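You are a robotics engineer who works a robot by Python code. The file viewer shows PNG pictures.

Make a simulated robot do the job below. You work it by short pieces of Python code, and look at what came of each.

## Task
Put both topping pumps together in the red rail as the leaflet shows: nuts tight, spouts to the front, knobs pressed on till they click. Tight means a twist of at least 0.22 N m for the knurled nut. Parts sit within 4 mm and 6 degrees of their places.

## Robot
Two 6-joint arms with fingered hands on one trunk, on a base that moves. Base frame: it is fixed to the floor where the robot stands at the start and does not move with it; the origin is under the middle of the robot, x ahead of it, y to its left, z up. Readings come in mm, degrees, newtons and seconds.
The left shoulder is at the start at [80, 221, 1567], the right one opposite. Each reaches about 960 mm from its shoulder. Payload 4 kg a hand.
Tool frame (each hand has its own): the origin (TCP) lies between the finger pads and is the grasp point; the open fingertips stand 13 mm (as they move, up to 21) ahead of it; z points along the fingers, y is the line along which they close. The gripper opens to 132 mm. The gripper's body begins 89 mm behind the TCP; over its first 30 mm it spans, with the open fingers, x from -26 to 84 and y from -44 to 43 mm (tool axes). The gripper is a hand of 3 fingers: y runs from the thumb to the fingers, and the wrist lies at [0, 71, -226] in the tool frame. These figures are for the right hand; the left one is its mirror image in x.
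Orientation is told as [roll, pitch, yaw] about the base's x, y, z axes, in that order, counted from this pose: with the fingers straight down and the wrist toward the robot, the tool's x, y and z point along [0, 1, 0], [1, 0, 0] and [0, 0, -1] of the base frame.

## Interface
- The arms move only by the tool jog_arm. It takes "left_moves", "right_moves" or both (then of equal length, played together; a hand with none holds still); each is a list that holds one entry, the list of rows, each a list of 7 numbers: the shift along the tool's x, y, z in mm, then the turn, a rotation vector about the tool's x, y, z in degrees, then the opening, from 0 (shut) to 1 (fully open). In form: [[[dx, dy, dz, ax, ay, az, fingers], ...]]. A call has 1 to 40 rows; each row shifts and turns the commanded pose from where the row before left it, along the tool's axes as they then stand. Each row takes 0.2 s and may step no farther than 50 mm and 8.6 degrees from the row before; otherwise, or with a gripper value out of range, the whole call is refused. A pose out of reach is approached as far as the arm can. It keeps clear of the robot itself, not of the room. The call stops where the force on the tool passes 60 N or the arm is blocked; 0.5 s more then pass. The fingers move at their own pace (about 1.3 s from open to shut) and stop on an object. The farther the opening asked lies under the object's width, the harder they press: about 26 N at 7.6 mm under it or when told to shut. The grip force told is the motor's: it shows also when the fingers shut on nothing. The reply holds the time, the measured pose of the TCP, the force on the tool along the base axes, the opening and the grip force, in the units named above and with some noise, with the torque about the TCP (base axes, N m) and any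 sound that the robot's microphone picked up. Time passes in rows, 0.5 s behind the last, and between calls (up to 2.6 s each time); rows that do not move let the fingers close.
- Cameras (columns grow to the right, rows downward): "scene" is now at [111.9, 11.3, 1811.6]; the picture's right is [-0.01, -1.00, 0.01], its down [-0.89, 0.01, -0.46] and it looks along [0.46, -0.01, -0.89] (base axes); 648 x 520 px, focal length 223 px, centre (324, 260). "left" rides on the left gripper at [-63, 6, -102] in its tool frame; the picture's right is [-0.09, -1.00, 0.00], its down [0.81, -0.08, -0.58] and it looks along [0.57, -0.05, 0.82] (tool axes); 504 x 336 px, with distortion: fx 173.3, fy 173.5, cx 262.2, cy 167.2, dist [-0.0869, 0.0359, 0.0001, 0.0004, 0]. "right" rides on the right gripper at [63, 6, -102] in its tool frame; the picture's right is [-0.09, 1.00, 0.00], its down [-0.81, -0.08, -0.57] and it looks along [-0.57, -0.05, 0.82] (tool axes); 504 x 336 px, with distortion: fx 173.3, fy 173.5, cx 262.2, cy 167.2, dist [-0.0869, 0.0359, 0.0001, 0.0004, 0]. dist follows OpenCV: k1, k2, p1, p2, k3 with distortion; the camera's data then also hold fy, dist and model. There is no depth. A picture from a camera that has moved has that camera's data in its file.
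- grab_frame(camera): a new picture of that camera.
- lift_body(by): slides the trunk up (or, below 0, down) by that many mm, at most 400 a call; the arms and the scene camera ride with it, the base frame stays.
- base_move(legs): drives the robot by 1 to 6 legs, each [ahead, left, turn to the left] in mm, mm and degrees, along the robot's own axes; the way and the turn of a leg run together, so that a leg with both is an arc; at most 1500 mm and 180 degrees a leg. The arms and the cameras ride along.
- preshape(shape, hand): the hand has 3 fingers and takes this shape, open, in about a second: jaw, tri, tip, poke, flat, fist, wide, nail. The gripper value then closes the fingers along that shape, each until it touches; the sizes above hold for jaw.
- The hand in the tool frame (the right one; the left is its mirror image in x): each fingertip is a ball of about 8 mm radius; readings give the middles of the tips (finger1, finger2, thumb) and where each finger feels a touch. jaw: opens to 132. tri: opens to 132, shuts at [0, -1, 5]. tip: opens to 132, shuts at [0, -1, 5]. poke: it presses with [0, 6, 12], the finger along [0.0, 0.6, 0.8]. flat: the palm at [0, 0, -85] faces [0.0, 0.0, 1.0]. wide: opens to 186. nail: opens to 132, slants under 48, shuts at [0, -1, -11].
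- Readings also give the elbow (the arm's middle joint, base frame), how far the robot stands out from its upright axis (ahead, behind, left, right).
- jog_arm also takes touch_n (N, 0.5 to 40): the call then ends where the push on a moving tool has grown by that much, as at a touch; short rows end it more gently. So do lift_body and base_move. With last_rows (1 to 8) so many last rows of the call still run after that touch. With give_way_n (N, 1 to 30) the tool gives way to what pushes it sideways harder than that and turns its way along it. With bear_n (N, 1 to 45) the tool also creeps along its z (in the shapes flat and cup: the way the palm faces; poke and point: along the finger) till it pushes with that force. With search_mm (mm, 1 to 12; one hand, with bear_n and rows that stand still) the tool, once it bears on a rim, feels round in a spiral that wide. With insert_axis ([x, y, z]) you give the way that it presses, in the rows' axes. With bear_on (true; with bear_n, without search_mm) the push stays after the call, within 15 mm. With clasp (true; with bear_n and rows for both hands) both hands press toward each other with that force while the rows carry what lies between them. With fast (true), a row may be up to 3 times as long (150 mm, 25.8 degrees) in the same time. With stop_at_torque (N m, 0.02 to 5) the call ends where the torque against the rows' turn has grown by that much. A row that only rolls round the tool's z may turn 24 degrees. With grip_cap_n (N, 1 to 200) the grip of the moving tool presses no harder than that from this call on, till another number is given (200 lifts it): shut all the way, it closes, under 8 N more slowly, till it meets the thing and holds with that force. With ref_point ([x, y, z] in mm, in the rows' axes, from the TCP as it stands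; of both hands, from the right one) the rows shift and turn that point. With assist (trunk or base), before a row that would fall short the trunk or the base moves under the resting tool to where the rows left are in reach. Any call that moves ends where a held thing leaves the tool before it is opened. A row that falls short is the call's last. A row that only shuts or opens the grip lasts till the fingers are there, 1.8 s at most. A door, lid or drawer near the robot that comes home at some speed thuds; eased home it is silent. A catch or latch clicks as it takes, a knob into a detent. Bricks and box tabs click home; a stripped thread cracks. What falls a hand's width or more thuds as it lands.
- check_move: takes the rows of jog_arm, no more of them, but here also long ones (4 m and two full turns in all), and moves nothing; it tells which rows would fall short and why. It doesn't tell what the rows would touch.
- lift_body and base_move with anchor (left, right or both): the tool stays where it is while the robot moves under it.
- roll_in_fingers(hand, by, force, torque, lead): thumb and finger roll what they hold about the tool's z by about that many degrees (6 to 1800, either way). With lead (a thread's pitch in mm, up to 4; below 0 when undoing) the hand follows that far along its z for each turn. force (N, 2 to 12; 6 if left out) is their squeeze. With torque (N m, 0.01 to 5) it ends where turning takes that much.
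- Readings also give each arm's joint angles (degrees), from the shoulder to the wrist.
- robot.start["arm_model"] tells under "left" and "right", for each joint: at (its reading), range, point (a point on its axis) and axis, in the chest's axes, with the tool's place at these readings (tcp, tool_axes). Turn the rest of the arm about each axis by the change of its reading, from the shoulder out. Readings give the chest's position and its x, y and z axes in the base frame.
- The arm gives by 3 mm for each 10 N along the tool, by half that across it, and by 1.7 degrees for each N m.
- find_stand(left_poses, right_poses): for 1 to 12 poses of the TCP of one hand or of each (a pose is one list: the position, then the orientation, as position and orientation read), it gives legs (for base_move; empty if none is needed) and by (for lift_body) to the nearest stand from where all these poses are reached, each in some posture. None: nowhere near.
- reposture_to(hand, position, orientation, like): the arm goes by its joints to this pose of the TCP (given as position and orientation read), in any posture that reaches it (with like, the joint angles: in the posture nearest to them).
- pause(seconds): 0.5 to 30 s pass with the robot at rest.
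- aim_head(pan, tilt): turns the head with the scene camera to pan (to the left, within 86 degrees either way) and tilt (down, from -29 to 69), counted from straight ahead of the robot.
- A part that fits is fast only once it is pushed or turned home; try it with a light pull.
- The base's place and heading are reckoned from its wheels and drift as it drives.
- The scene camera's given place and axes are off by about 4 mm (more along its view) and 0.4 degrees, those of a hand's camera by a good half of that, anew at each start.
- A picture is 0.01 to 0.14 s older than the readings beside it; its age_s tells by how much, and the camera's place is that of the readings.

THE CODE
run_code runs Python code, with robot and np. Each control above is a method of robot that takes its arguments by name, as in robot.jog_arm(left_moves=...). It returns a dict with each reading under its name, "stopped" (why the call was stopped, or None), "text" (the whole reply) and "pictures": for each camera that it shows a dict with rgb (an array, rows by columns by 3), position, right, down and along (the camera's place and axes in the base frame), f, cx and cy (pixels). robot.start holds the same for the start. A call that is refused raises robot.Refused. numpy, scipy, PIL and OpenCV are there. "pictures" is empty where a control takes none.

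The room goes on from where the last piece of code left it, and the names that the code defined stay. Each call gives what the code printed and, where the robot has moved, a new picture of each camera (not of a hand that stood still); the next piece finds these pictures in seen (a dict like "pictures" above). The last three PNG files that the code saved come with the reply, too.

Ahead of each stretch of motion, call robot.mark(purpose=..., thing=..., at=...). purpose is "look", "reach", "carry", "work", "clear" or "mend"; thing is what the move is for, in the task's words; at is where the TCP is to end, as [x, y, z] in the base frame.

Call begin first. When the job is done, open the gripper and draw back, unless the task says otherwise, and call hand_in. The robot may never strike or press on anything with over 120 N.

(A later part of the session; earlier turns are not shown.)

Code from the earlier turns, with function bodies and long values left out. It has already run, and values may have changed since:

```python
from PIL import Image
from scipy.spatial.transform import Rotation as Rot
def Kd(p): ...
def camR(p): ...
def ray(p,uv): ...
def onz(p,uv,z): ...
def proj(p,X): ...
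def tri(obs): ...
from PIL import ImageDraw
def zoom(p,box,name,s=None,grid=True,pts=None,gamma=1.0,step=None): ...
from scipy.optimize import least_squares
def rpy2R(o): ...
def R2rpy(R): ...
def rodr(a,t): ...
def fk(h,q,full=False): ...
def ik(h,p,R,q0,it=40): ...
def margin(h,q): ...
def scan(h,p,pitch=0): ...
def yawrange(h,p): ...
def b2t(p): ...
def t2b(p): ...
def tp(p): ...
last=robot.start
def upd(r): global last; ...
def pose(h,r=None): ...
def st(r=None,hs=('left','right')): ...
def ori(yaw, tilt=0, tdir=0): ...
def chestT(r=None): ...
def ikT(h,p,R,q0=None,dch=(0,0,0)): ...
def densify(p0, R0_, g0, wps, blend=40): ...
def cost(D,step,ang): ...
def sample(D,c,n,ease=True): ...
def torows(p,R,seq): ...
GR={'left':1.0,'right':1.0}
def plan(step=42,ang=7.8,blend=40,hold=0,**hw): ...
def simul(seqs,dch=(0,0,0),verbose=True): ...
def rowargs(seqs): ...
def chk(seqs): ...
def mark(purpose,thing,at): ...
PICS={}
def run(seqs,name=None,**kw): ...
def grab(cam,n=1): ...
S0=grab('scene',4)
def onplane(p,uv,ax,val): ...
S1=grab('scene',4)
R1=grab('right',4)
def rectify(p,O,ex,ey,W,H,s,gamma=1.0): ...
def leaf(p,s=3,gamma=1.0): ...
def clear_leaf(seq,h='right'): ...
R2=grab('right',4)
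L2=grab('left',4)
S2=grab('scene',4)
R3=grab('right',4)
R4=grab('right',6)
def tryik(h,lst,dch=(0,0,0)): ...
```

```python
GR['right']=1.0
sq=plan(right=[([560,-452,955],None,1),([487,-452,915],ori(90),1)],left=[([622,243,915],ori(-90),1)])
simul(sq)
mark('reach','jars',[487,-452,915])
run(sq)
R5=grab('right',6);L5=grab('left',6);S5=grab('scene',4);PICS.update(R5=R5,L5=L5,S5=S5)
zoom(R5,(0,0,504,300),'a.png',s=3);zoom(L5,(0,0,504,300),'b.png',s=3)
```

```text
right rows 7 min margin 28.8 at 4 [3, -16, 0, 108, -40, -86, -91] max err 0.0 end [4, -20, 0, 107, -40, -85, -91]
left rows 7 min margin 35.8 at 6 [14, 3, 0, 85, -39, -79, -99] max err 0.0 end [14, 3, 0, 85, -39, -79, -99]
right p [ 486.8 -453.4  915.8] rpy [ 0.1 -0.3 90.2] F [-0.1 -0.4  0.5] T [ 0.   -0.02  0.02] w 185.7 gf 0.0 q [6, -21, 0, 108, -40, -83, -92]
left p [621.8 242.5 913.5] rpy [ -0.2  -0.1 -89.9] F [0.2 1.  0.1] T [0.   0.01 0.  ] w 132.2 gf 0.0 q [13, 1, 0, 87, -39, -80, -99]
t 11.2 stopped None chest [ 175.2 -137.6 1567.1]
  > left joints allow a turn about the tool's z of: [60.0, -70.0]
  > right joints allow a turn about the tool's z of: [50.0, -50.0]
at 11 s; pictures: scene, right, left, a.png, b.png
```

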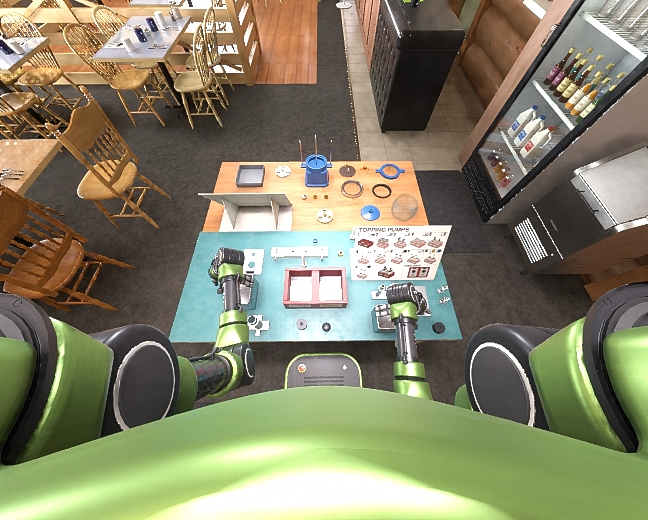

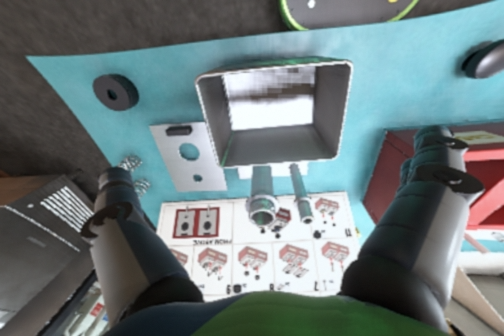

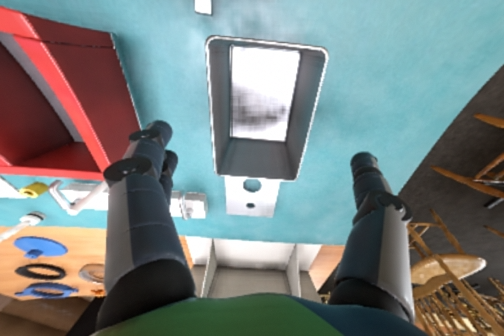

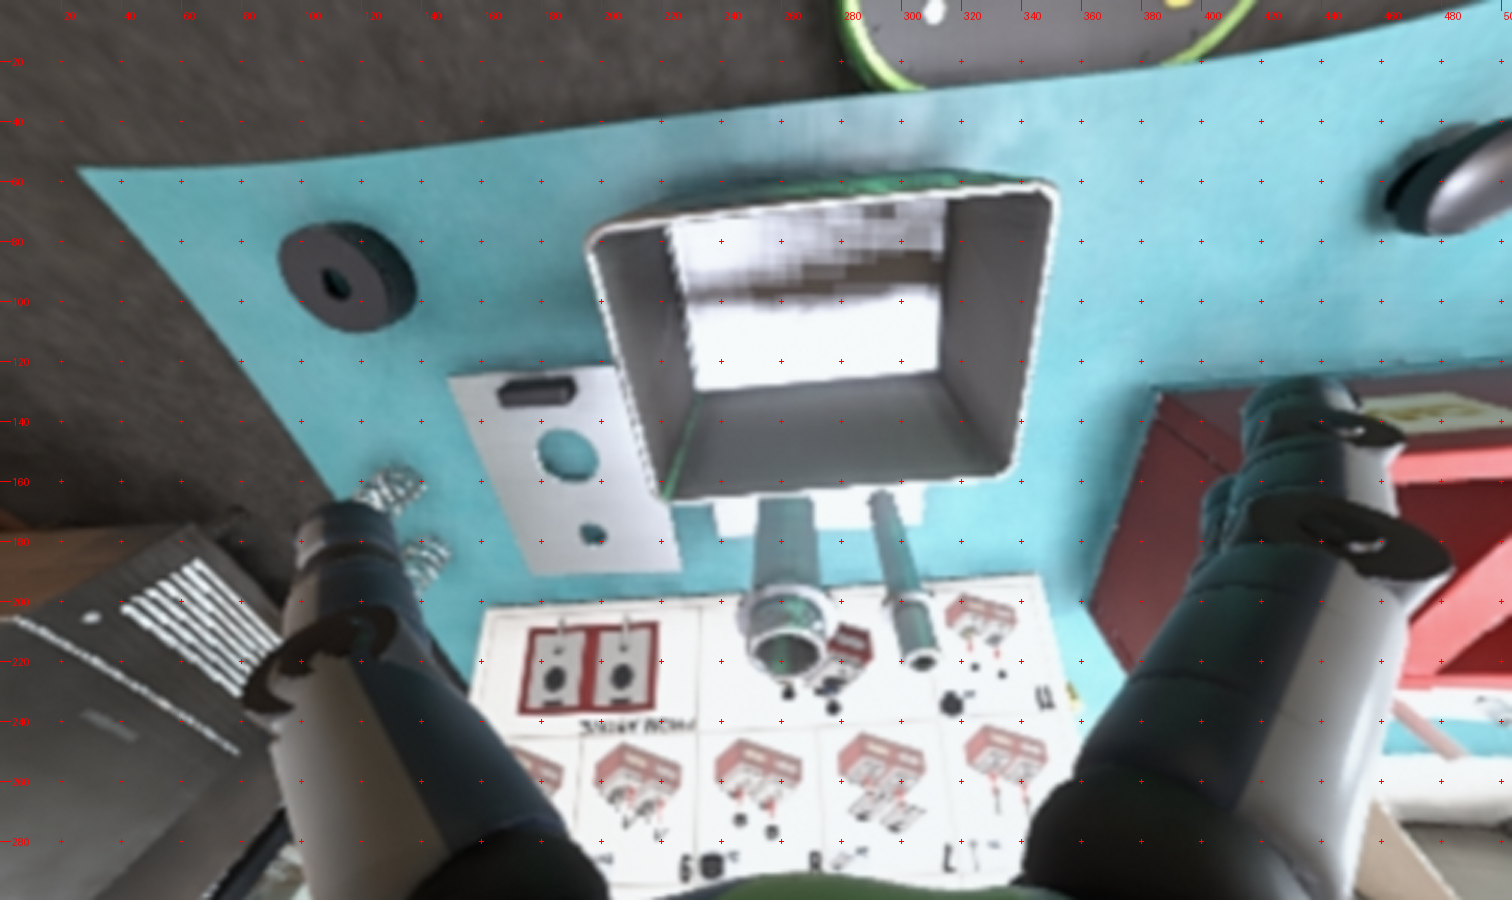

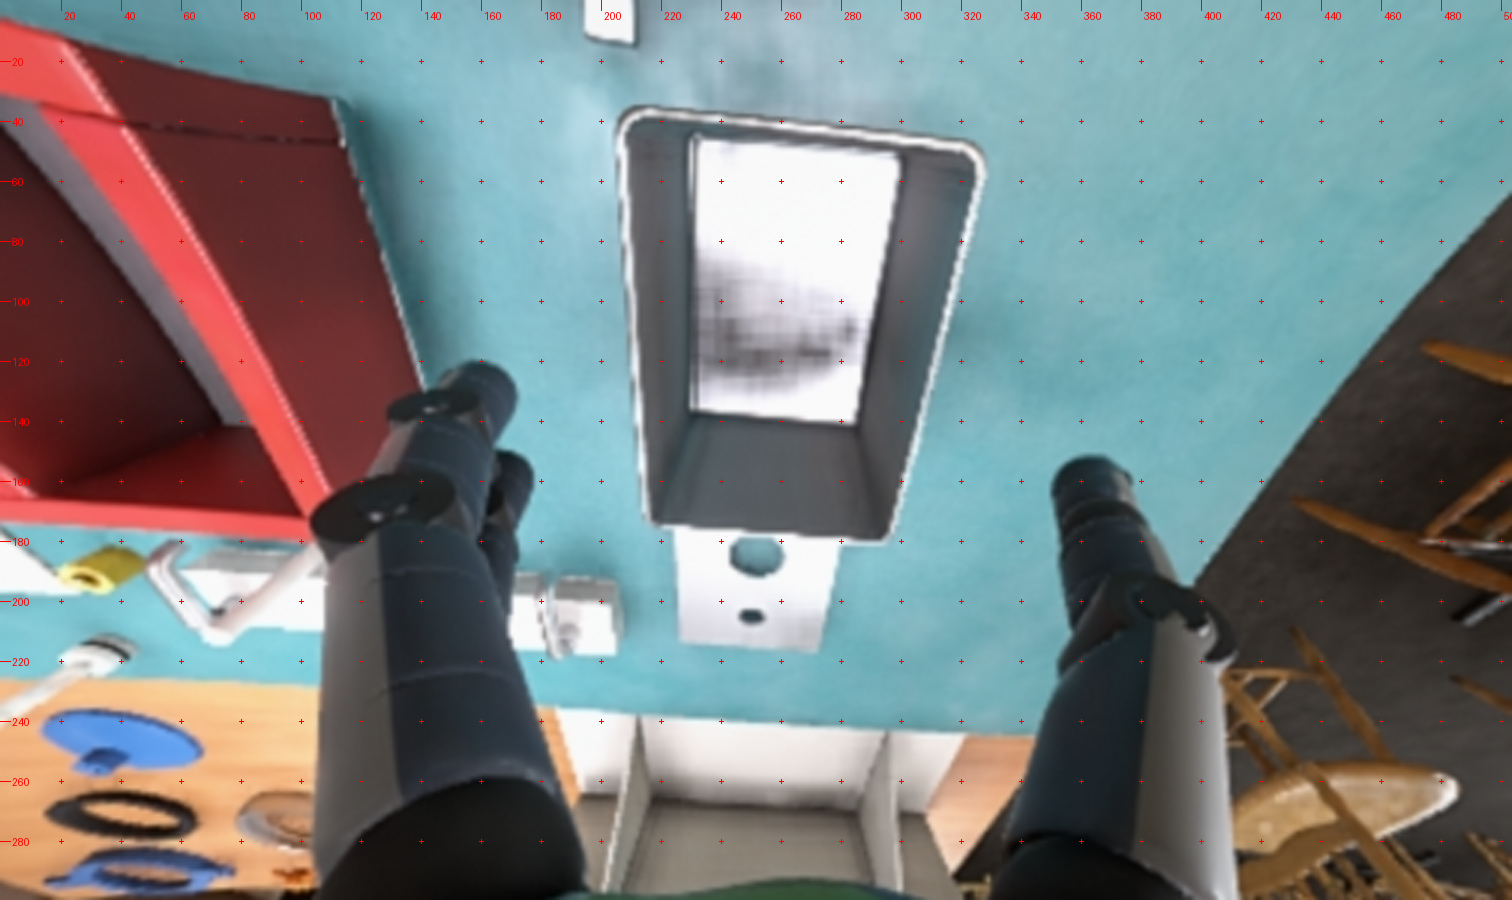

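```python
from scipy.ndimage import map_coordinates, gaussian_filter
PR={};PS={}
def par(n,v,s): PR[n]=float(v);PS[n]=(float(v),float(s))
for c,sp,sa in (('L',2.2,.25),('R',2.2,.25),('S',4,.4)):
    for i in range(3): par(f'{c}t{i}',0,sp*(1.5 if (c=='S' and i==2) else 1));par(f'{c}r{i}',0,sa)
def cam(name,P=None):
    P=P or PR;p=PICS[name];c=name[0];R=camR(p)
    U,_,Vt=np.linalg.svd(R);R=U@Vt
    dt=np.array([P[f'{c}t{i}'] for i in range(3)]);dr=np.radians([P[f'{c}r{i}']+P.get(f'{name}_r{i}',0) for i in range(3)])
    R2_=Rot.from_rotvec(dr).as_matrix().T@R
    q=dict(p);q['position']=p['position']+R.T@dt+np.array([P.get(f'{name}_t{i}',0) for i in range(3)]);q['right'],q['down'],q['along']=R2_
    return q
def proj(p,X):
    X=np.atleast_2d(np.array(X,float));c=(X-p['position'])@camR(p).T;K,d=Kd(p)
    x=c[:,0]/c[:,2];y=c[:,1]/c[:,2];r2=x*x+y*y;k=1+d[0]*r2+d[1]*r2*r2
    return np.c_[K[0,0]*(x*k+2*d[2]*x*y+d[3]*(r2+2*x*x))+K[0,2],K[1,1]*(y*k+d[2]*(r2+2*y*y)+2*d[3]*x*y)+K[1,2]]
def loc(P,o,xy,z):
    a=np.radians(P[o+'a']);c,s=np.cos(a),np.sin(a);xy=np.atleast_2d(xy)
    return np.c_[P[o+'u']+c*xy[:,0]-s*xy[:,1],P[o+'v']+s*xy[:,0]+c*xy[:,1],np.broadcast_to(z,len(xy))]
def seg(o,f):
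    def fn(P,t):
        a,b=f(P);a=np.array(a,float);b=np.array(b,float);X=a+np.outer(t,b-a);return loc(P,o,X[:,:2],X[:,2])
    return fn
EDG={}
def edge(key,pic,fn,t0=0.05,t1=0.95,n=10,mode='grad',w=2.5,sig=0.5): EDG[key]=dict(pic=pic,fn=fn,t=np.linspace(t0,t1,n),mode=mode,w=w,sig=sig,uv=None)
PTS={}
def point(key,pic,fn,uv,sig=0.5): PTS[key]=dict(pic=pic,fn=fn,uv=np.array(uv,float),sig=sig)
def detect(keys=None,w=None):
    for k in (keys or EDG):
        e=EDG[k];p=cam(e['pic']);uv=proj(p,e['fn'](PR,e['t']));tg=proj(p,e['fn'](PR,e['t']+1e-3))-uv
        tg/=np.linalg.norm(tg,axis=1)[:,None];nn=np.c_[-tg[:,1],tg[:,0]];W=w or e['w']
        s=np.arange(-W-1,W+1.01,0.125);img=p['rgb'].astype(float);out=[];ok=[]
        for a,t_,n_ in zip(uv,tg,nn):
            X=a+s[:,None,None]*n_+np.array([-1,0,1.])[None,:,None]*t_*(1 if e['pic'][0]!='S' else 0.8)
            pr=np.stack([map_coordinates(img[...,c],[X[...,1],X[...,0]],order=1,mode='nearest').mean(1) for c in range(3)],1)
            pr=gaussian_filter(pr,(4,0))
            m=e['mode']
            if m=='grad': sc=np.linalg.norm(np.gradient(pr,axis=0),axis=1)
            elif m=='ridge': sc=pr.sum(1)
            elif m=='valley': sc=-pr.sum(1)
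            elif m=='up': sc=np.gradient(pr.sum(1))
            elif m=='dn': sc=-np.gradient(pr.sum(1))
            elif m=='red': sc=np.abs(np.gradient(pr[:,0]-pr[:,1]))
            elif m=='teal': sc=np.abs(np.gradient((pr[:,0]-pr[:,1])/(pr.sum(1)+60)))
            sc=sc[8:-8];i=int(np.argmax(sc));out.append(a+s[8+i]*n_)
            ok.append(0<i<len(sc)-1 and 1<a[0]<img.shape[1]-2 and 1<a[1]<img.shape[0]-2)
        e['uv']=np.array(out);e['n']=nn;e['ok']=np.array(ok)
def resid(P,ek,pk):
    C={};out=[]
    for k in ek:
        e=EDG[k]
        if e['pic'] not in C: C[e['pic']]=cam(e['pic'],P)
        r=((proj(C[e['pic']],e['fn'](P,e['t']))-e['uv'])*e['n']).sum(1)
        out.append(r*e['ok']/e['sig'])
    for k in pk:
        e=PTS[k]
        if e['pic'] not in C: C[e['pic']]=cam(e['pic'],P)
        out.append((proj(C[e['pic']],e['fn'](P))[0]-e['uv'])/e['sig'])
    return out
def solve(free,ek=None,pk=None,show=True):
    ek=list(EDG) if ek is None else ek;pk=list(PTS) if pk is None else pk
    def f(x):
        P=dict(PR);P.update(zip(free,x))
        r=np.concatenate(resid(P,ek,pk));r=np.sign(r)*np.sqrt(4*np.log1p(r*r/4))
        return np.r_[r,[(P[n]-PS[n][0])/PS[n][1] for n in free]]
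    s=least_squares(f,[PR[n] for n in free],x_scale='jac',diff_step=None,max_nfev=30)
    PR.update(zip(free,map(float,s.x)));sd=np.sqrt(np.diag(np.linalg.pinv(s.jac.T@s.jac)))
    if show:
        print('  '.join(f'{n}={PR[n]:.2f}±{d:.2f}' for n,d in zip(free,sd) if '_' not in n))
        rs=resid(PR,ek,pk)
        print('rms px',{k:round(float(np.sqrt(np.mean(r**2))*(EDG.get(k) or PTS.get(k))['sig']),2) for k,r in zip(ek+pk,rs) if np.sqrt(np.mean(r**2))>1})
def overlay(pic,box,name,extra=None,gamma=1.0,keys=None,s=None):
    p=cam(pic);x0,y0,x1,y1=box
    if s is None: s=max(1,int(min(1400/(x1-x0),1100/(y1-y0))))
    zoom(p,box,name,s=s,gamma=gamma);im=Image.open(name);d=ImageDraw.Draw(im)
    f=lambda uv:[((u-x0+.5)*s,(v-y0+.5)*s) for u,v in uv]
    for k,e in EDG.items():
        if e['pic']==pic and (keys is None or k in keys):
            d.line(f(proj(p,e['fn'](PR,np.linspace(e['t'][0],e['t'][-1],40)))),fill=(255,255,0))
            if e['uv'] is not None:
                for (X,Y),o in zip(f(e['uv']),e['ok']): d.ellipse([X-2,Y-2,X+2,Y+2],fill=(0,255,0) if o else (255,0,255))
    for X in (extra or []):
        X=np.atleast_2d(X)
        if len(X)==1:
            (a,b),=f(proj(p,X));d.line([a-6,b,a+6,b],fill=(255,0,255));d.line([a,b-6,a,b+6],fill=(255,0,255))
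        else: d.line(f(proj(p,X)),fill=(255,0,255))
    im.save(name)
def picpars(name,st_=0.4,sr=0.08):
    for i in range(3): par(f'{name}_t{i}',0,st_);par(f'{name}_r{i}',0,sr)
for n in ('L2','L5','R1','R4','R5','S5'): picpars(n)
par('z0',738,10)
for n,v in dict(ru=644,rv=-100,ra=0,rD=86,rW=145,rz=830,wa=73,wb=55,ws=72).items(): par(n,v,20)
for n,v in dict(jLu=622,jLv=243,jLa=0,jRu=487,jRv=-452,jRa=90,jA=71,jB=51,jz=845).items(): par(n,v,20)
# hand-picked corners for a first fit
rc=lambda a,b,z:(lambda P:loc(P,'r',[a*P['rD'],b*P['rW']],P[z]))
wc=lambda side,a,b:(lambda P:loc(P,'r',[a*P['wa'],side*P['ws']+b*P['wb']],P['rz']))
point('p1','L2',rc(1,1,'rz'),(134,134.5),1);point('p2','L2',rc(1,1,'z0'),(156,112.5),1);point('p3','L5',rc(-1,1,'rz'),(20,13),1);point('p4','L5',rc(-1,1,'z0'),(110.5,32.5),1)
point('p5','R4',rc(1,-1,'rz'),(422,81),1);point('p6','R4',rc(1,-1,'z0'),(391.5,55.5),1);point('p7','R4',wc(-1,1,-1),(448.5,66.3),1);point('p8','L2',wc(1,1,1),(123.5,128),1);point('p9','L2',wc(1,1,-1),(63,123),1);point('p10','L2',wc(-1,1,1),(39,121),1)
point('p11','L5',wc(1,-1,1),(11,34),1);point('p12','R5',rc(-1,-1,'z0'),(386,130.5),1)
for k,(a,b,uv) in enumerate([(1,1,(284.7,267.5)),(1,-1,(345,267.3)),(-1,1,(282,303.5)),(-1,-1,(347,303.3))]): point(f'ps{k}','S5',rc(a,b,'rz'),uv,1)
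jc=lambda o,a,b:(lambda P:loc(P,o,[a*P['jA'],b*P['jB']],P['jz']))
for k,(pic,o,a,b,uv) in enumerate([('L5','jL',-1,-1,(206,35.5)),('L5','jL',-1,1,(329,48)),('L5','jL',1,1,(295,180.5)),('L5','jL',1,-1,(215,174.5)),('L2','jL',-1,-1,(196,23.5)),('L2','jL',-1,1,(291.5,33)),('L2','jL',1,1,(273.5,134.5)),('L2','jL',1,-1,(212.5,129.5)),
   ('R5','jR',-1,1,(194,77.5)),('R5','jR',1,1,(352,60.5)),('R5','jR',1,-1,(336.5,157.5)),('R5','jR',-1,-1,(219,167))]): point(f'pj{k}',pic,jc(o,a,b),uv,1)
G=['z0','ru','rv','ra','rD','rW','rz','wa','wb','ws','jLu','jLv','jLa','jRu','jRv','jRa','jA','jB','jz']
CAMP=[f'{c}{k}{i}' for c in 'LRS' for k in 'tr' for i in range(3)]
solve(G+CAMP)
```

```text
z0=748.27±2.84  ru=643.48±1.77  rv=-102.60±2.05  ra=0.11±0.35  rD=89.01±0.71  rW=142.76±1.30  rz=831.02±2.18  wa=73.82±0.67  wb=53.30±0.87  ws=71.27±0.86  jLu=619.39±2.48  jLv=241.29±2.21  jLa=0.11±0.39  jRu=486.51±2.30  jRv=-440.49±2.26  jRa=90.44±0.42  jA=68.85±1.56  jB=49.04±1.19  jz=851.38±3.65  Lt0=0.52±2.08  Lt1=0.38±1.75  Lt2=-1.19±1.67  Lr0=0.20±0.21  Lr1=-0.28±0.21  Lr2=-0.12±0.22  Rt0=-0.35±2.07  Rt1=1.07±1.75  Rt2=-1.15±1.65  Rr0=-0.08±0.23  Rr1=-0.04±0.24  Rr2=-0.03±0.23  St0=0.65±3.59  St1=-0.48±3.57  St2=2.67±5.65  Sr0=0.11±0.22  Sr1=0.12±0.23  Sr2=-0.10±0.36
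rms px {'p1': 2.27, 'p2': 1.1, 'pj0': 1.04, 'pj4': 1.19, 'pj5': 1.99}
at 11 s; pictures: none, as the robot has not moved
```

```python
PTS.clear()
par('rb',745,10)
RE=lambda a0,b0,z0,a1,b1,z1:seg('r',lambda P:([a0*P['rD'],b0*P['rW'],P[z0]],[a1*P['rD'],b1*P['rW'],P[z1]]))
WE=lambda sd,a0,b0,a1,b1:seg('r',lambda P:([a0*P['wa'],sd*P['ws']+b0*P['wb'],P['rz']],[a1*P['wa'],sd*P['ws']+b1*P['wb'],P['rz']]))
JE=lambda o,a0,b0,a1,b1:seg(o,lambda P:([a0*P['jA'],b0*P['jB'],P['jz']],[a1*P['jA'],b1*P['jB'],P['jz']]))
edge('L2_lt','L2',RE(-1,1,'rz',1,1,'rz'),.15,.95);edge('L2_bt','L2',RE(1,1,'rz',1,-1,'rz'),.05,.6,mode='red');edge('L2_lb','L2',RE(-1,1,'rb',1,1,'rb'),.15,.95,mode='red')
edge('L2_w1','L2',WE(1,-1,1,1,1),.1,.9,mode='red');edge('L2_w2','L2',WE(1,1,1,1,-1));edge('L2_w3','L2',WE(1,-1,-1,1,-1),.45,.9);edge('L2_w4','L2',WE(1,-1,1,-1,-1),.05,.35,n=5,mode='red')
edge('L5_lt','L5',RE(-1,1,'rz',1,1,'rz'),.05,.8);edge('L5_bt','L5',RE(1,1,'rz',1,-1,'rz'),.05,.4,mode='red');edge('L5_lb','L5',RE(-1,1,'rb',1,1,'rb'),.05,.6,mode='red');edge('L5_fl','L5',RE(-1,1,'rz',-1,1,'rb'),mode='red')
edge('L5_w1','L5',WE(1,-1,1,1,1),.1,.9,mode='red');edge('L5_w2','L5',WE(1,1,1,1,-1))
edge('R4_rt','R4',RE(-1,-1,'rz',1,-1,'rz'),.6,.95);edge('R4_bt','R4',RE(1,-1,'rz',1,1,'rz'),.02,.25,mode='red');edge('R4_rb','R4',RE(-1,-1,'rb',1,-1,'rb'),.6,.95,mode='red');edge('R4_br','R4',RE(1,-1,'rz',1,-1,'rb'),mode='red')
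edge('R4_w1','R4',WE(-1,-1,-1,1,-1),.6,.95,mode='red');edge('R4_w2','R4',WE(-1,1,-1,1,1),.05,.55)
edge('R5_rb','R5',RE(-1,-1,'rb',1,-1,'rb'),.1,.9,mode='red');edge('R5_br','R5',RE(1,-1,'rz',1,-1,'rb'),.4,.9,n=5,mode='red');edge('R5_ft','R5',RE(-1,-1,'rz',-1,1,'rz'),.17,.27,n=5);edge('R5_wf','R5',WE(-1,-1,-1,-1,1),.4,.6,n=4)
for k,a in dict(bt=(1,1,'rz',1,-1,'rz'),lt=(-1,1,'rz',1,1,'rz'),rt=(-1,-1,'rz',1,-1,'rz'),fb=(-1,1,'rb',-1,-1,'rb')).items(): edge('S5_'+k,'S5',RE(*a),mode='red',w=1.5)
edge('S5_ft','S5',RE(-1,1,'rz',-1,-1,'rz'),mode='grad',w=1.2)
for sd in (1,-1): edge(f'S5_wb{sd}','S5',WE(sd,1,1,1,-1),w=1.2)
for pic,o in (('L2','jL'),('L5','jL'),('R5','jR')):
    for k,a in enumerate([(-1,-1,-1,1),(-1,1,1,1),(1,1,1,-1),(1,-1,-1,-1)]): edge(f'{pic}_j{k}',pic,JE(o,*a),.12,.88,mode='ridge',w=2.2)
# table edges
for n,v in dict(tu=406,tv=-96,ta=0,tW=672,tD=600).items(): par(n,v,20)
PR['z0']=740
TE=lambda a0,b0,a1,b1:seg('t',lambda P:([a0*P['tD'],b0*P['tW'],P['z0']],[a1*P['tD'],b1*P['tW'],P['z0']]))
tc=lambda a,b:(lambda P:loc(P,'t',[a*P['tD'],b*P['tW']],P['z0']))
point('t1','R5',tc(0,-1),(25.5,55.7));point('t2','R1',tc(0,-1),(151,144));point('t3','S5',tc(0,-1),(461.5,339));point('t4','L2',tc(1,1),(336.5,191.5));point('t5','S5',tc(1,1),(199,231.3))
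def freepts(n,X):
    for k,x in zip('uvz',X): par(n+k,x,100)
    return lambda P:np.array([[P[n+'u'],P[n+'v'],P[n+'z']]])
f=freepts('lidRh',(570,-598,742));point('a1','R5',f,(189,151.2));point('a2','R1',f,(193,42.5));point('a3','S5',f,(416.5,304.2))
f=freepts('lidRs',(632,-598,742));point('a4','R5',f,(197.3,177.5));point('a5','R1',f,(229.7,39.5));point('a6','S5',f,(414.6,292.2))
f=freepts('lidLs',(860,244,742));point('a7','L5',f,(249.8,204.9));point('a8','L2',f,(244.3,155));point('a9','S1',f,(252.8,254.2))
FP=[n+k for n in ('lidRh','lidRs','lidLs') for k in 'uvz']
PP=[f'{n}_{k}{i}' for n in ('L2','L5','R1','R4','R5') for k in 'tr' for i in range(3)]
G2=G+['rb','tu','tv','ta','tW','tD']+FP
for it in range(2):
    detect();solve(G2+CAMP+PP,show=it==1)
overlay('L5',(0,0,340,220),'a.png');overlay('R5',(170,40,504,250),'b.png');overlay('S5',(270,255,360,320),'c.png')
```

```text
z0=742.91±2.95  ru=643.45±1.12  rv=-101.97±1.40  ra=-0.08±0.15  rD=88.71±0.33  rW=145.62±0.64  rz=832.75±1.63  wa=73.85±0.28  wb=53.33±0.33  ws=73.33±0.75  jLu=624.01±1.71  jLv=242.89±1.90  jLa=0.16±0.19  jRu=490.56±1.02  jRv=-440.21±1.42  jRa=90.18±0.23  jA=72.32±0.66  jB=51.73±0.47  jz=845.89±1.90  rb=752.37±1.91  tu=406.28±8.73  tv=-100.66±4.44  ta=-0.09±0.75  tW=667.11±4.82  tD=598.01±17.28  lidRhu=565.06±1.21  lidRhv=-593.43±0.89  lidRhz=751.27±2.77  lidRsu=625.19±1.46  lidRsv=-596.11±0.92  lidRsz=751.97±2.80  lidLsu=852.47±5.07  lidLsv=237.39±2.24  lidLsz=746.17±4.96  Lt0=1.43±1.83  Lt1=2.02±1.39  Lt2=-2.01±1.36  Lr0=0.29±0.14  Lr1=-0.15±0.15  Lr2=-0.03±0.14  Rt0=-1.07±1.48  Rt1=1.71±1.11  Rt2=-1.97±1.15  Rr0=-0.17±0.16  Rr1=-0.00±0.18  Rr2=-0.05±0.13  St0=-2.05±3.00  St1=-1.05±3.30  St2=4.35±2.86  Sr0=-0.03±0.18  Sr1=0.20±0.15  Sr2=-0.02±0.14
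rms px {'L2_lt': 0.73, 'L2_bt': 0.62, 'L2_j2': 1.08, 'L5_j2': 0.57, 'R5_j3': 0.8}
at 11 s; pictures: a.png, b.png, c.png
```

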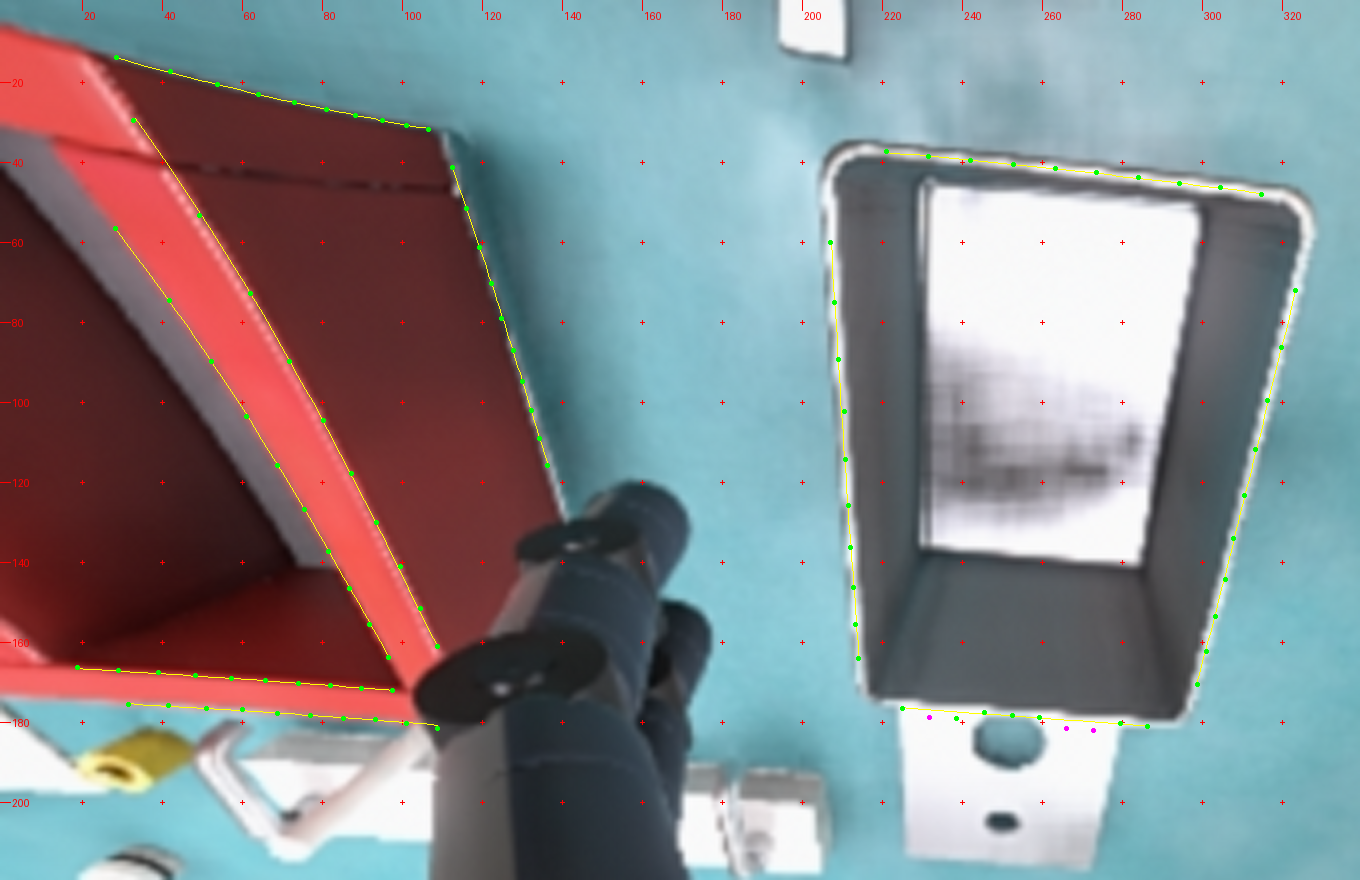

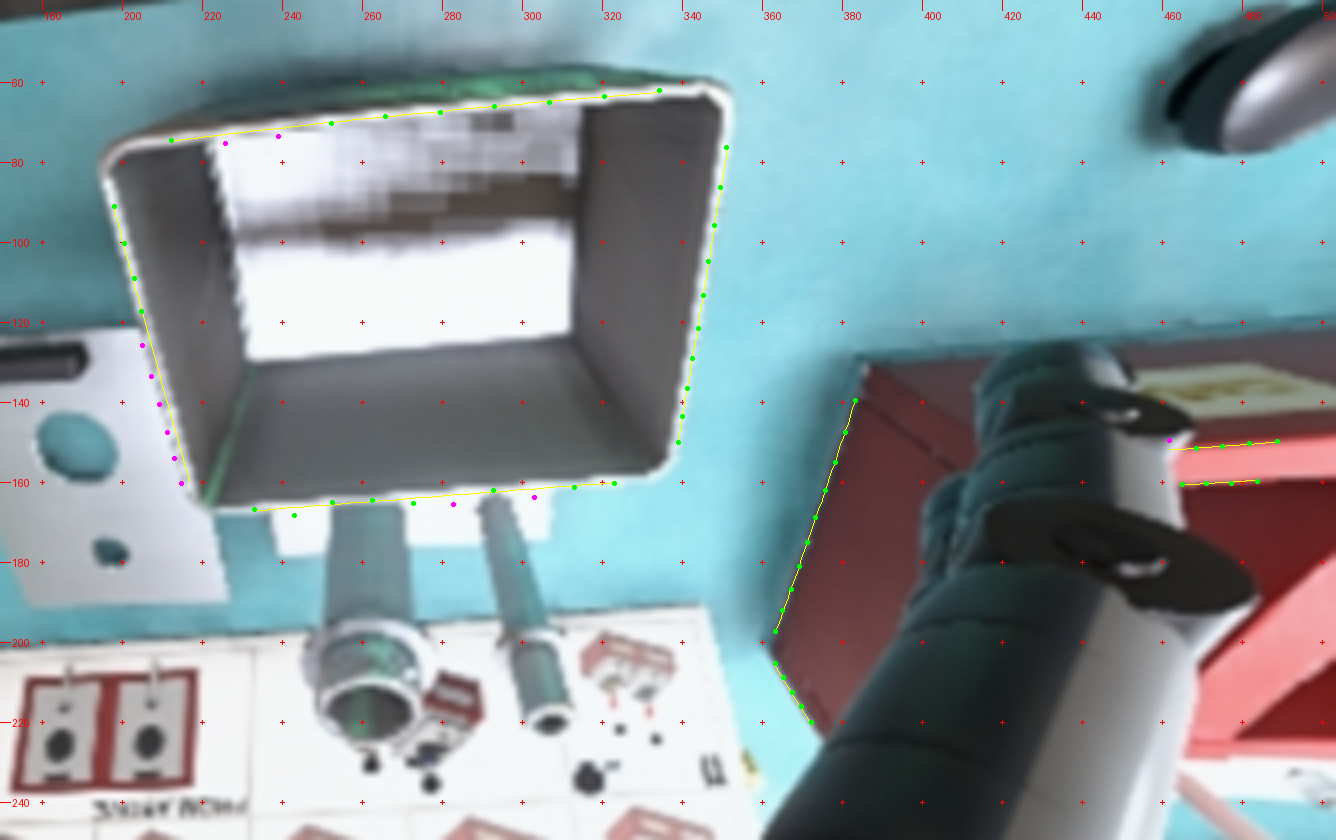

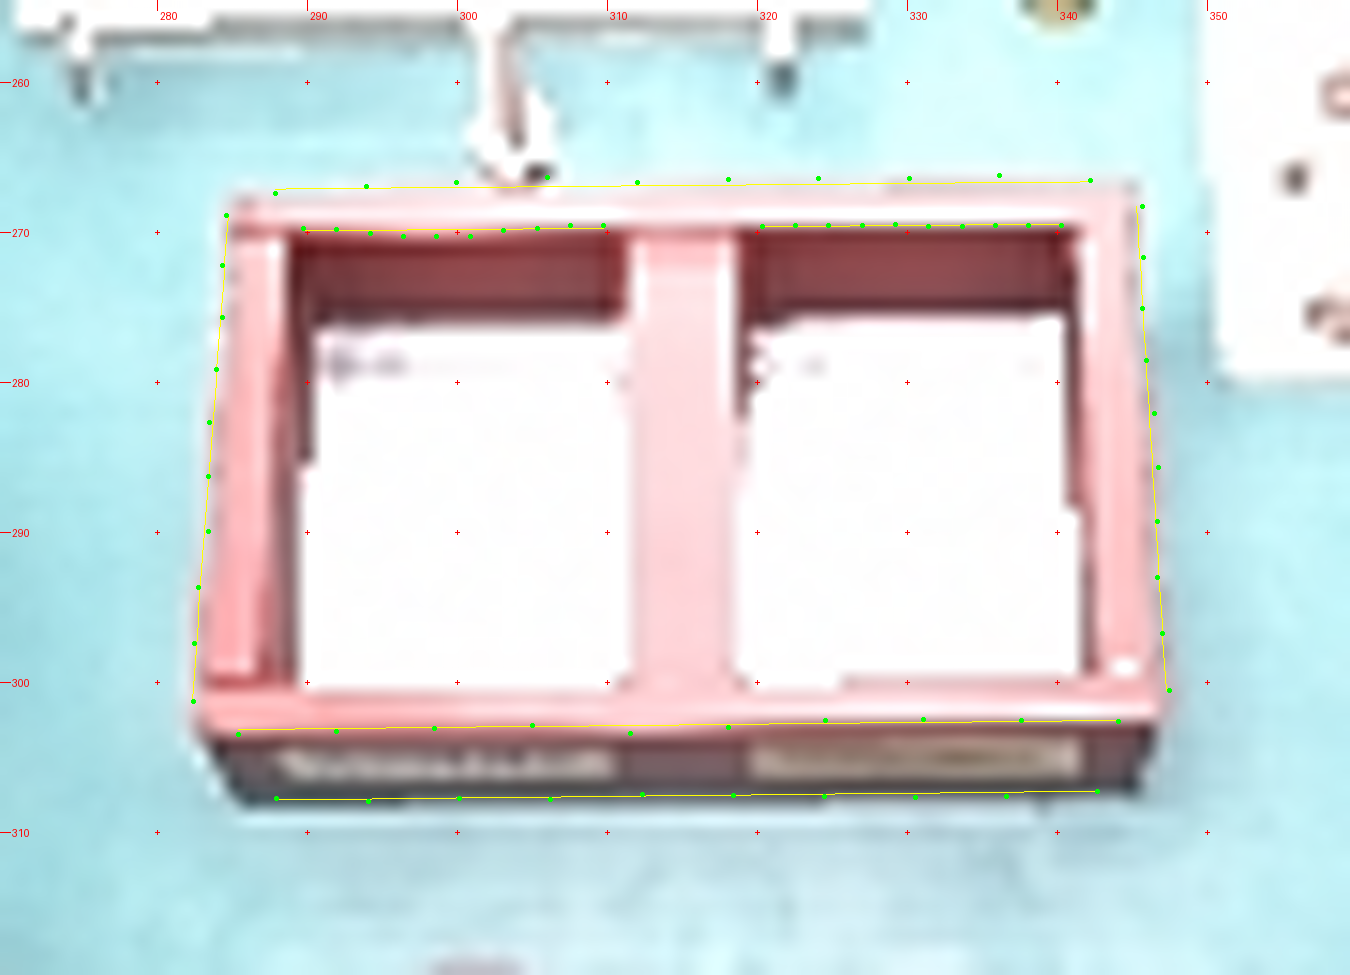

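```python
for uv in [(229,44.5),(300,50.5),(229,136.5),(286,141.5)]: print(onz(cam('L5'),uv,750))
for uv in [(222,97.5),(271,100.5)]: print(onz(cam('L2'),uv,750))
print('outer',[onz(cam('L2'),uv,748) for uv in [(218,9),(250,11.5),(282,16)]])
for uv in [(231,130),(313,123.5)]: print(onz(cam('R5'),uv,750))
print('outer',[onz(cam('R5'),uv,748) for uv in [(260,61),(310,56.3)]])
print('well floor',onz(cam('L5'),(73,141),752),onz(cam('L2'),(92,102),752))
zoom(L2,(185,0,305,170),'a.png');zoom(L2,(0,0,170,200),'b.png');zoom(R5,(180,40,370,240),'c.png')
```

```text
[554.89 194.   750.  ]
[552.89 287.29 750.  ]
[686.48 193.34 750.  ]
[686.66 290.78 750.  ]
[687.36 191.63 750.  ]
[684.67 290.05 750.  ]
outer [array([550.11, 196.19, 748.  ]), array([548.97, 242.55, 748.  ]), array([549.81, 289.67, 748.  ])]
[ 533.02 -510.16  750.  ]
[ 533.68 -374.59  750.  ]
outer [array([ 437.3 , -452.39,  748.  ]), array([ 437.24, -384.24,  748.  ])]
well floor [718.26 -87.59 752.  ] [718.61 -88.82 752.  ]
at 11 s; pictures: a.png, b.png, c.png
```

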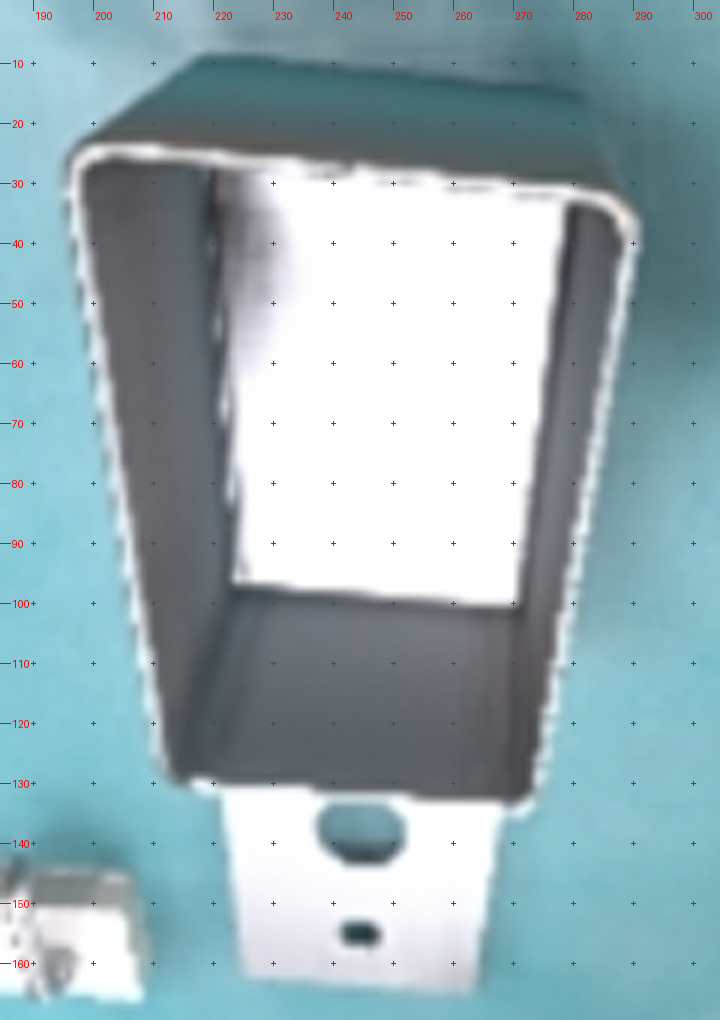

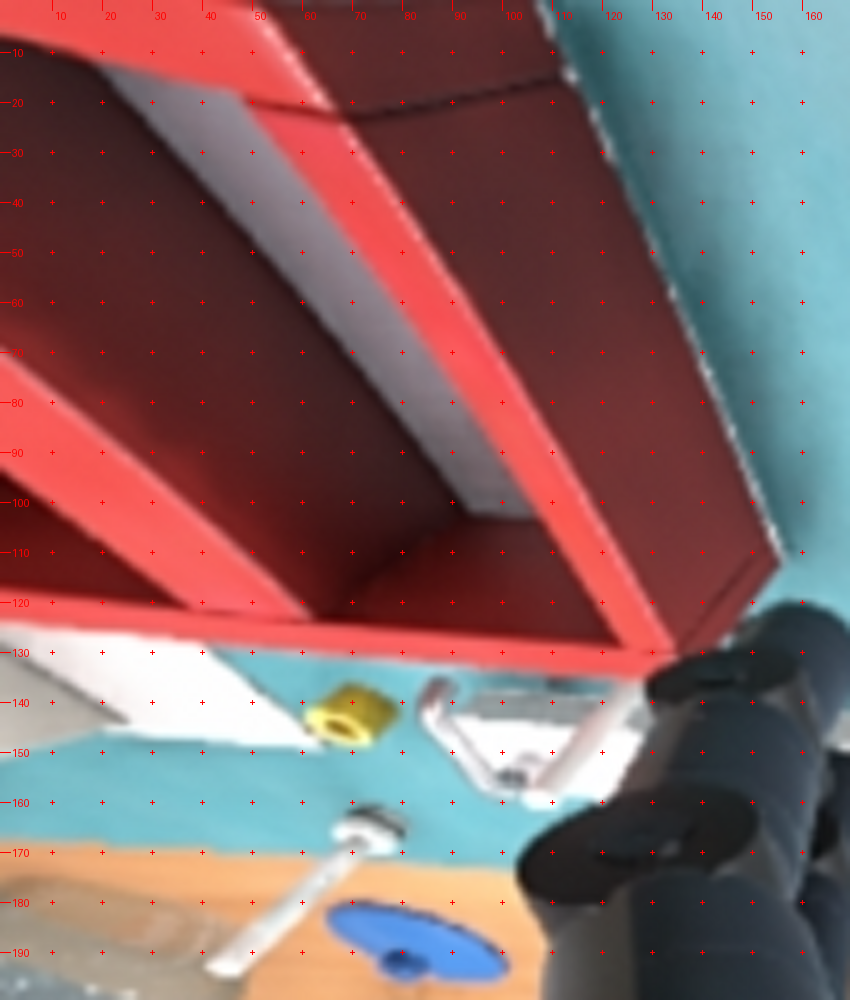

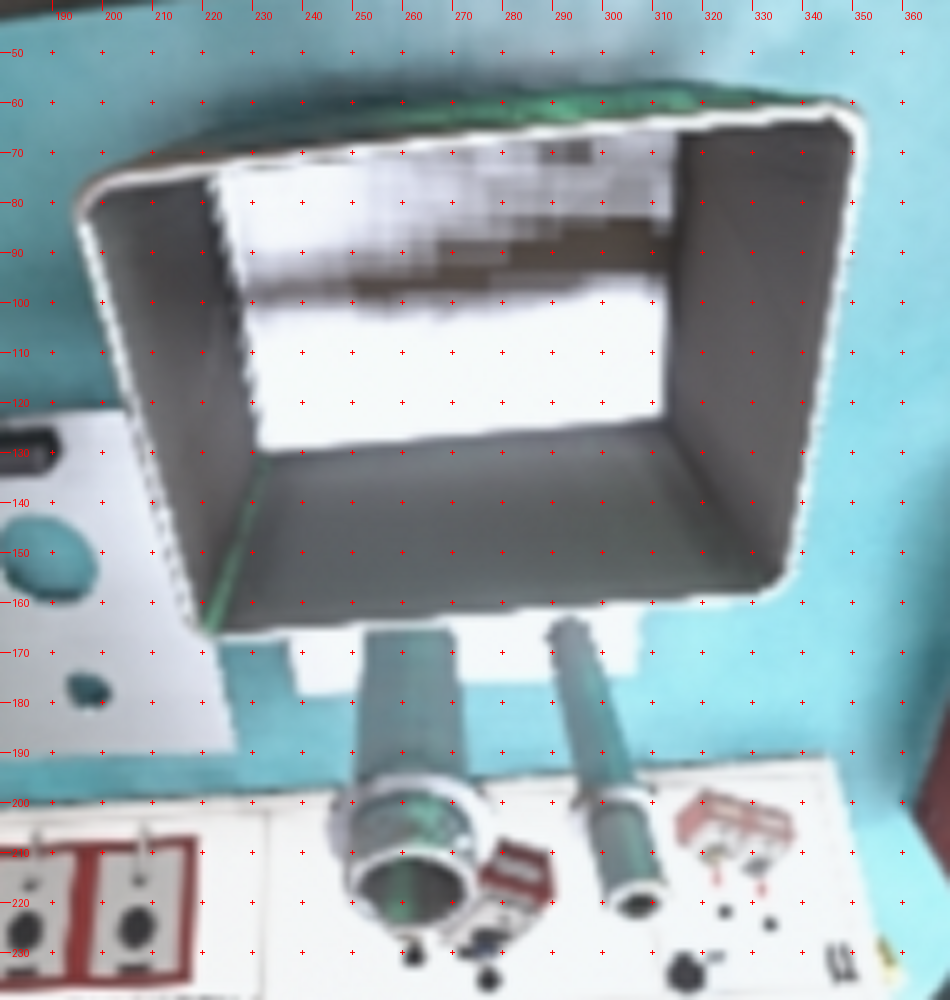

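```python
for k in ('L2_j2','L5_j2','R5_j2','R5_j3','R5_j0','R5_j1','L2_lt'): EDG.pop(k)
par('jt',1.3,0.7);par('jf',750,6)
JI=lambda o,z,a0,b0,a1,b1,sg=-1:seg(o,lambda P:([a0*(P['jA']+sg*P['jt']),b0*(P['jB']+sg*P['jt']),P[z]],[a1*(P['jA']+sg*P['jt']),b1*(P['jB']+sg*P['jt']),P[z]]))
sides=[(-1,-1,-1,1),(-1,1,1,1),(1,1,1,-1),(1,-1,-1,-1)]
PR.update(jz=853,jA=69,jB=49.3,jLu=620.5,jLv=242.3,jRu=487,jRv=-441,z0=747)
edge('L2_i2','L2',JI('jL','jz',*sides[2]),.15,.85,w=2);edge('L5_i2','L5',JI('jL','jz',*sides[2]),.15,.85,w=2)
edge('L5_f2','L5',JI('jL','jf',*sides[2]),.15,.85);edge('L5_f1','L5',JI('jL','jf',*sides[1]),.15,.85);edge('L5_f0','L5',JI('jL','jf',*sides[0]),.15,.85);edge('L2_f2','L2',JI('jL','jf',*sides[2]),.15,.85)
edge('L2_o0','L2',JI('jL','z0',*sides[0],sg=1),.15,.85)
edge('R5_j2','R5',JE('jR',*sides[2]),.12,.88,mode='ridge',w=2.2);edge('R5_j0','R5',JE('jR',*sides[0]),.55,.88,n=5,mode='ridge',w=2.2);edge('R5_j1','R5',JE('jR',*sides[1]),.3,.88,mode='ridge',w=2.2)
edge('R5_i3','R5',JI('jR','jz',*sides[3]),.15,.85,w=2);edge('R5_f3','R5',JI('jR','jf',*sides[3]),.15,.85);edge('R5_f2','R5',JI('jR','jf',*sides[2]),.1,.7)
for o in ('jL','jR'):
    for k in range(4): edge(f'S1_{o}{k}','S1',JE(o,*sides[k]),.15,.85,mode='ridge',w=1.3,sig=0.8)
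edge('R5_tf','R5',TE(0,-1,0,1),.01,.15,w=3);edge('R5_tr','R5',TE(0,-1,1,-1),.02,.2,w=3);edge('R1_tr','R1',TE(0,-1,1,-1),.03,.55,w=3);edge('S1_tf','S1',TE(0,-1,0,1),.3,.75,w=1.5)
edge('L5_tl','L5',TE(0,1,1,1),.3,.6,w=3);edge('L2_tl','L2',TE(0,1,1,1),.25,.7,w=3)
G2+=['jt','jf']
for it in range(3):
    detect();solve(G2+CAMP+PP,show=it==2)
overlay('L5',(180,20,340,200),'a.png');overlay('R5',(170,40,400,200),'b.png');overlay('S1',(215,255,425,345),'c.png')
```

```text
z0=741.03±2.06  ru=643.69±1.02  rv=-101.64±1.26  ra=-0.09±0.14  rD=88.53±0.30  rW=145.55±0.59  rz=832.29±1.48  wa=73.66±0.25  wb=52.91±0.31  ws=73.80±0.70  jLu=624.10±1.40  jLv=243.05±1.84  jLa=0.22±0.16  jRu=490.10±0.80  jRv=-440.99±1.18  jRa=90.23±0.23  jA=72.06±0.41  jB=51.58±0.29  jz=846.44±1.47  rb=751.53±1.67  tu=406.64±1.11  tv=-98.71±1.47  ta=-0.18±0.12  tW=671.24±1.94  tD=600.96±3.44  lidRhu=564.24±1.07  lidRhv=-592.77±0.90  lidRhz=750.40±2.32  lidRsu=624.43±1.24  lidRsv=-595.28±0.92  lidRsz=750.63±2.40  lidLsu=855.05±4.95  lidLsv=238.09±2.12  lidLsz=743.52±4.88  jt=2.88±0.15  jf=733.87±1.91  Lt0=0.70±1.80  Lt1=2.72±1.24  Lt2=-1.86±1.30  Lr0=0.38±0.09  Lr1=0.05±0.12  Lr2=0.06±0.11  Rt0=-2.62±1.29  Rt1=2.44±1.01  Rt2=-1.46±1.12  Rr0=0.13±0.12  Rr1=0.20±0.13  Rr2=0.03±0.11  St0=-2.12±2.90  St1=0.12±3.14  St2=4.87±2.48  Sr0=0.03±0.17  Sr1=0.22±0.15  Sr2=0.10±0.11
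rms px {'L2_bt': 0.53, 'L5_f1': 0.51, 'L5_f0': 0.97, 'R5_f2': 1.07, 't1': 0.91, 't2': 0.89, 't5': 0.52}
at 11 s; pictures: a.png, b.png, c.png
```

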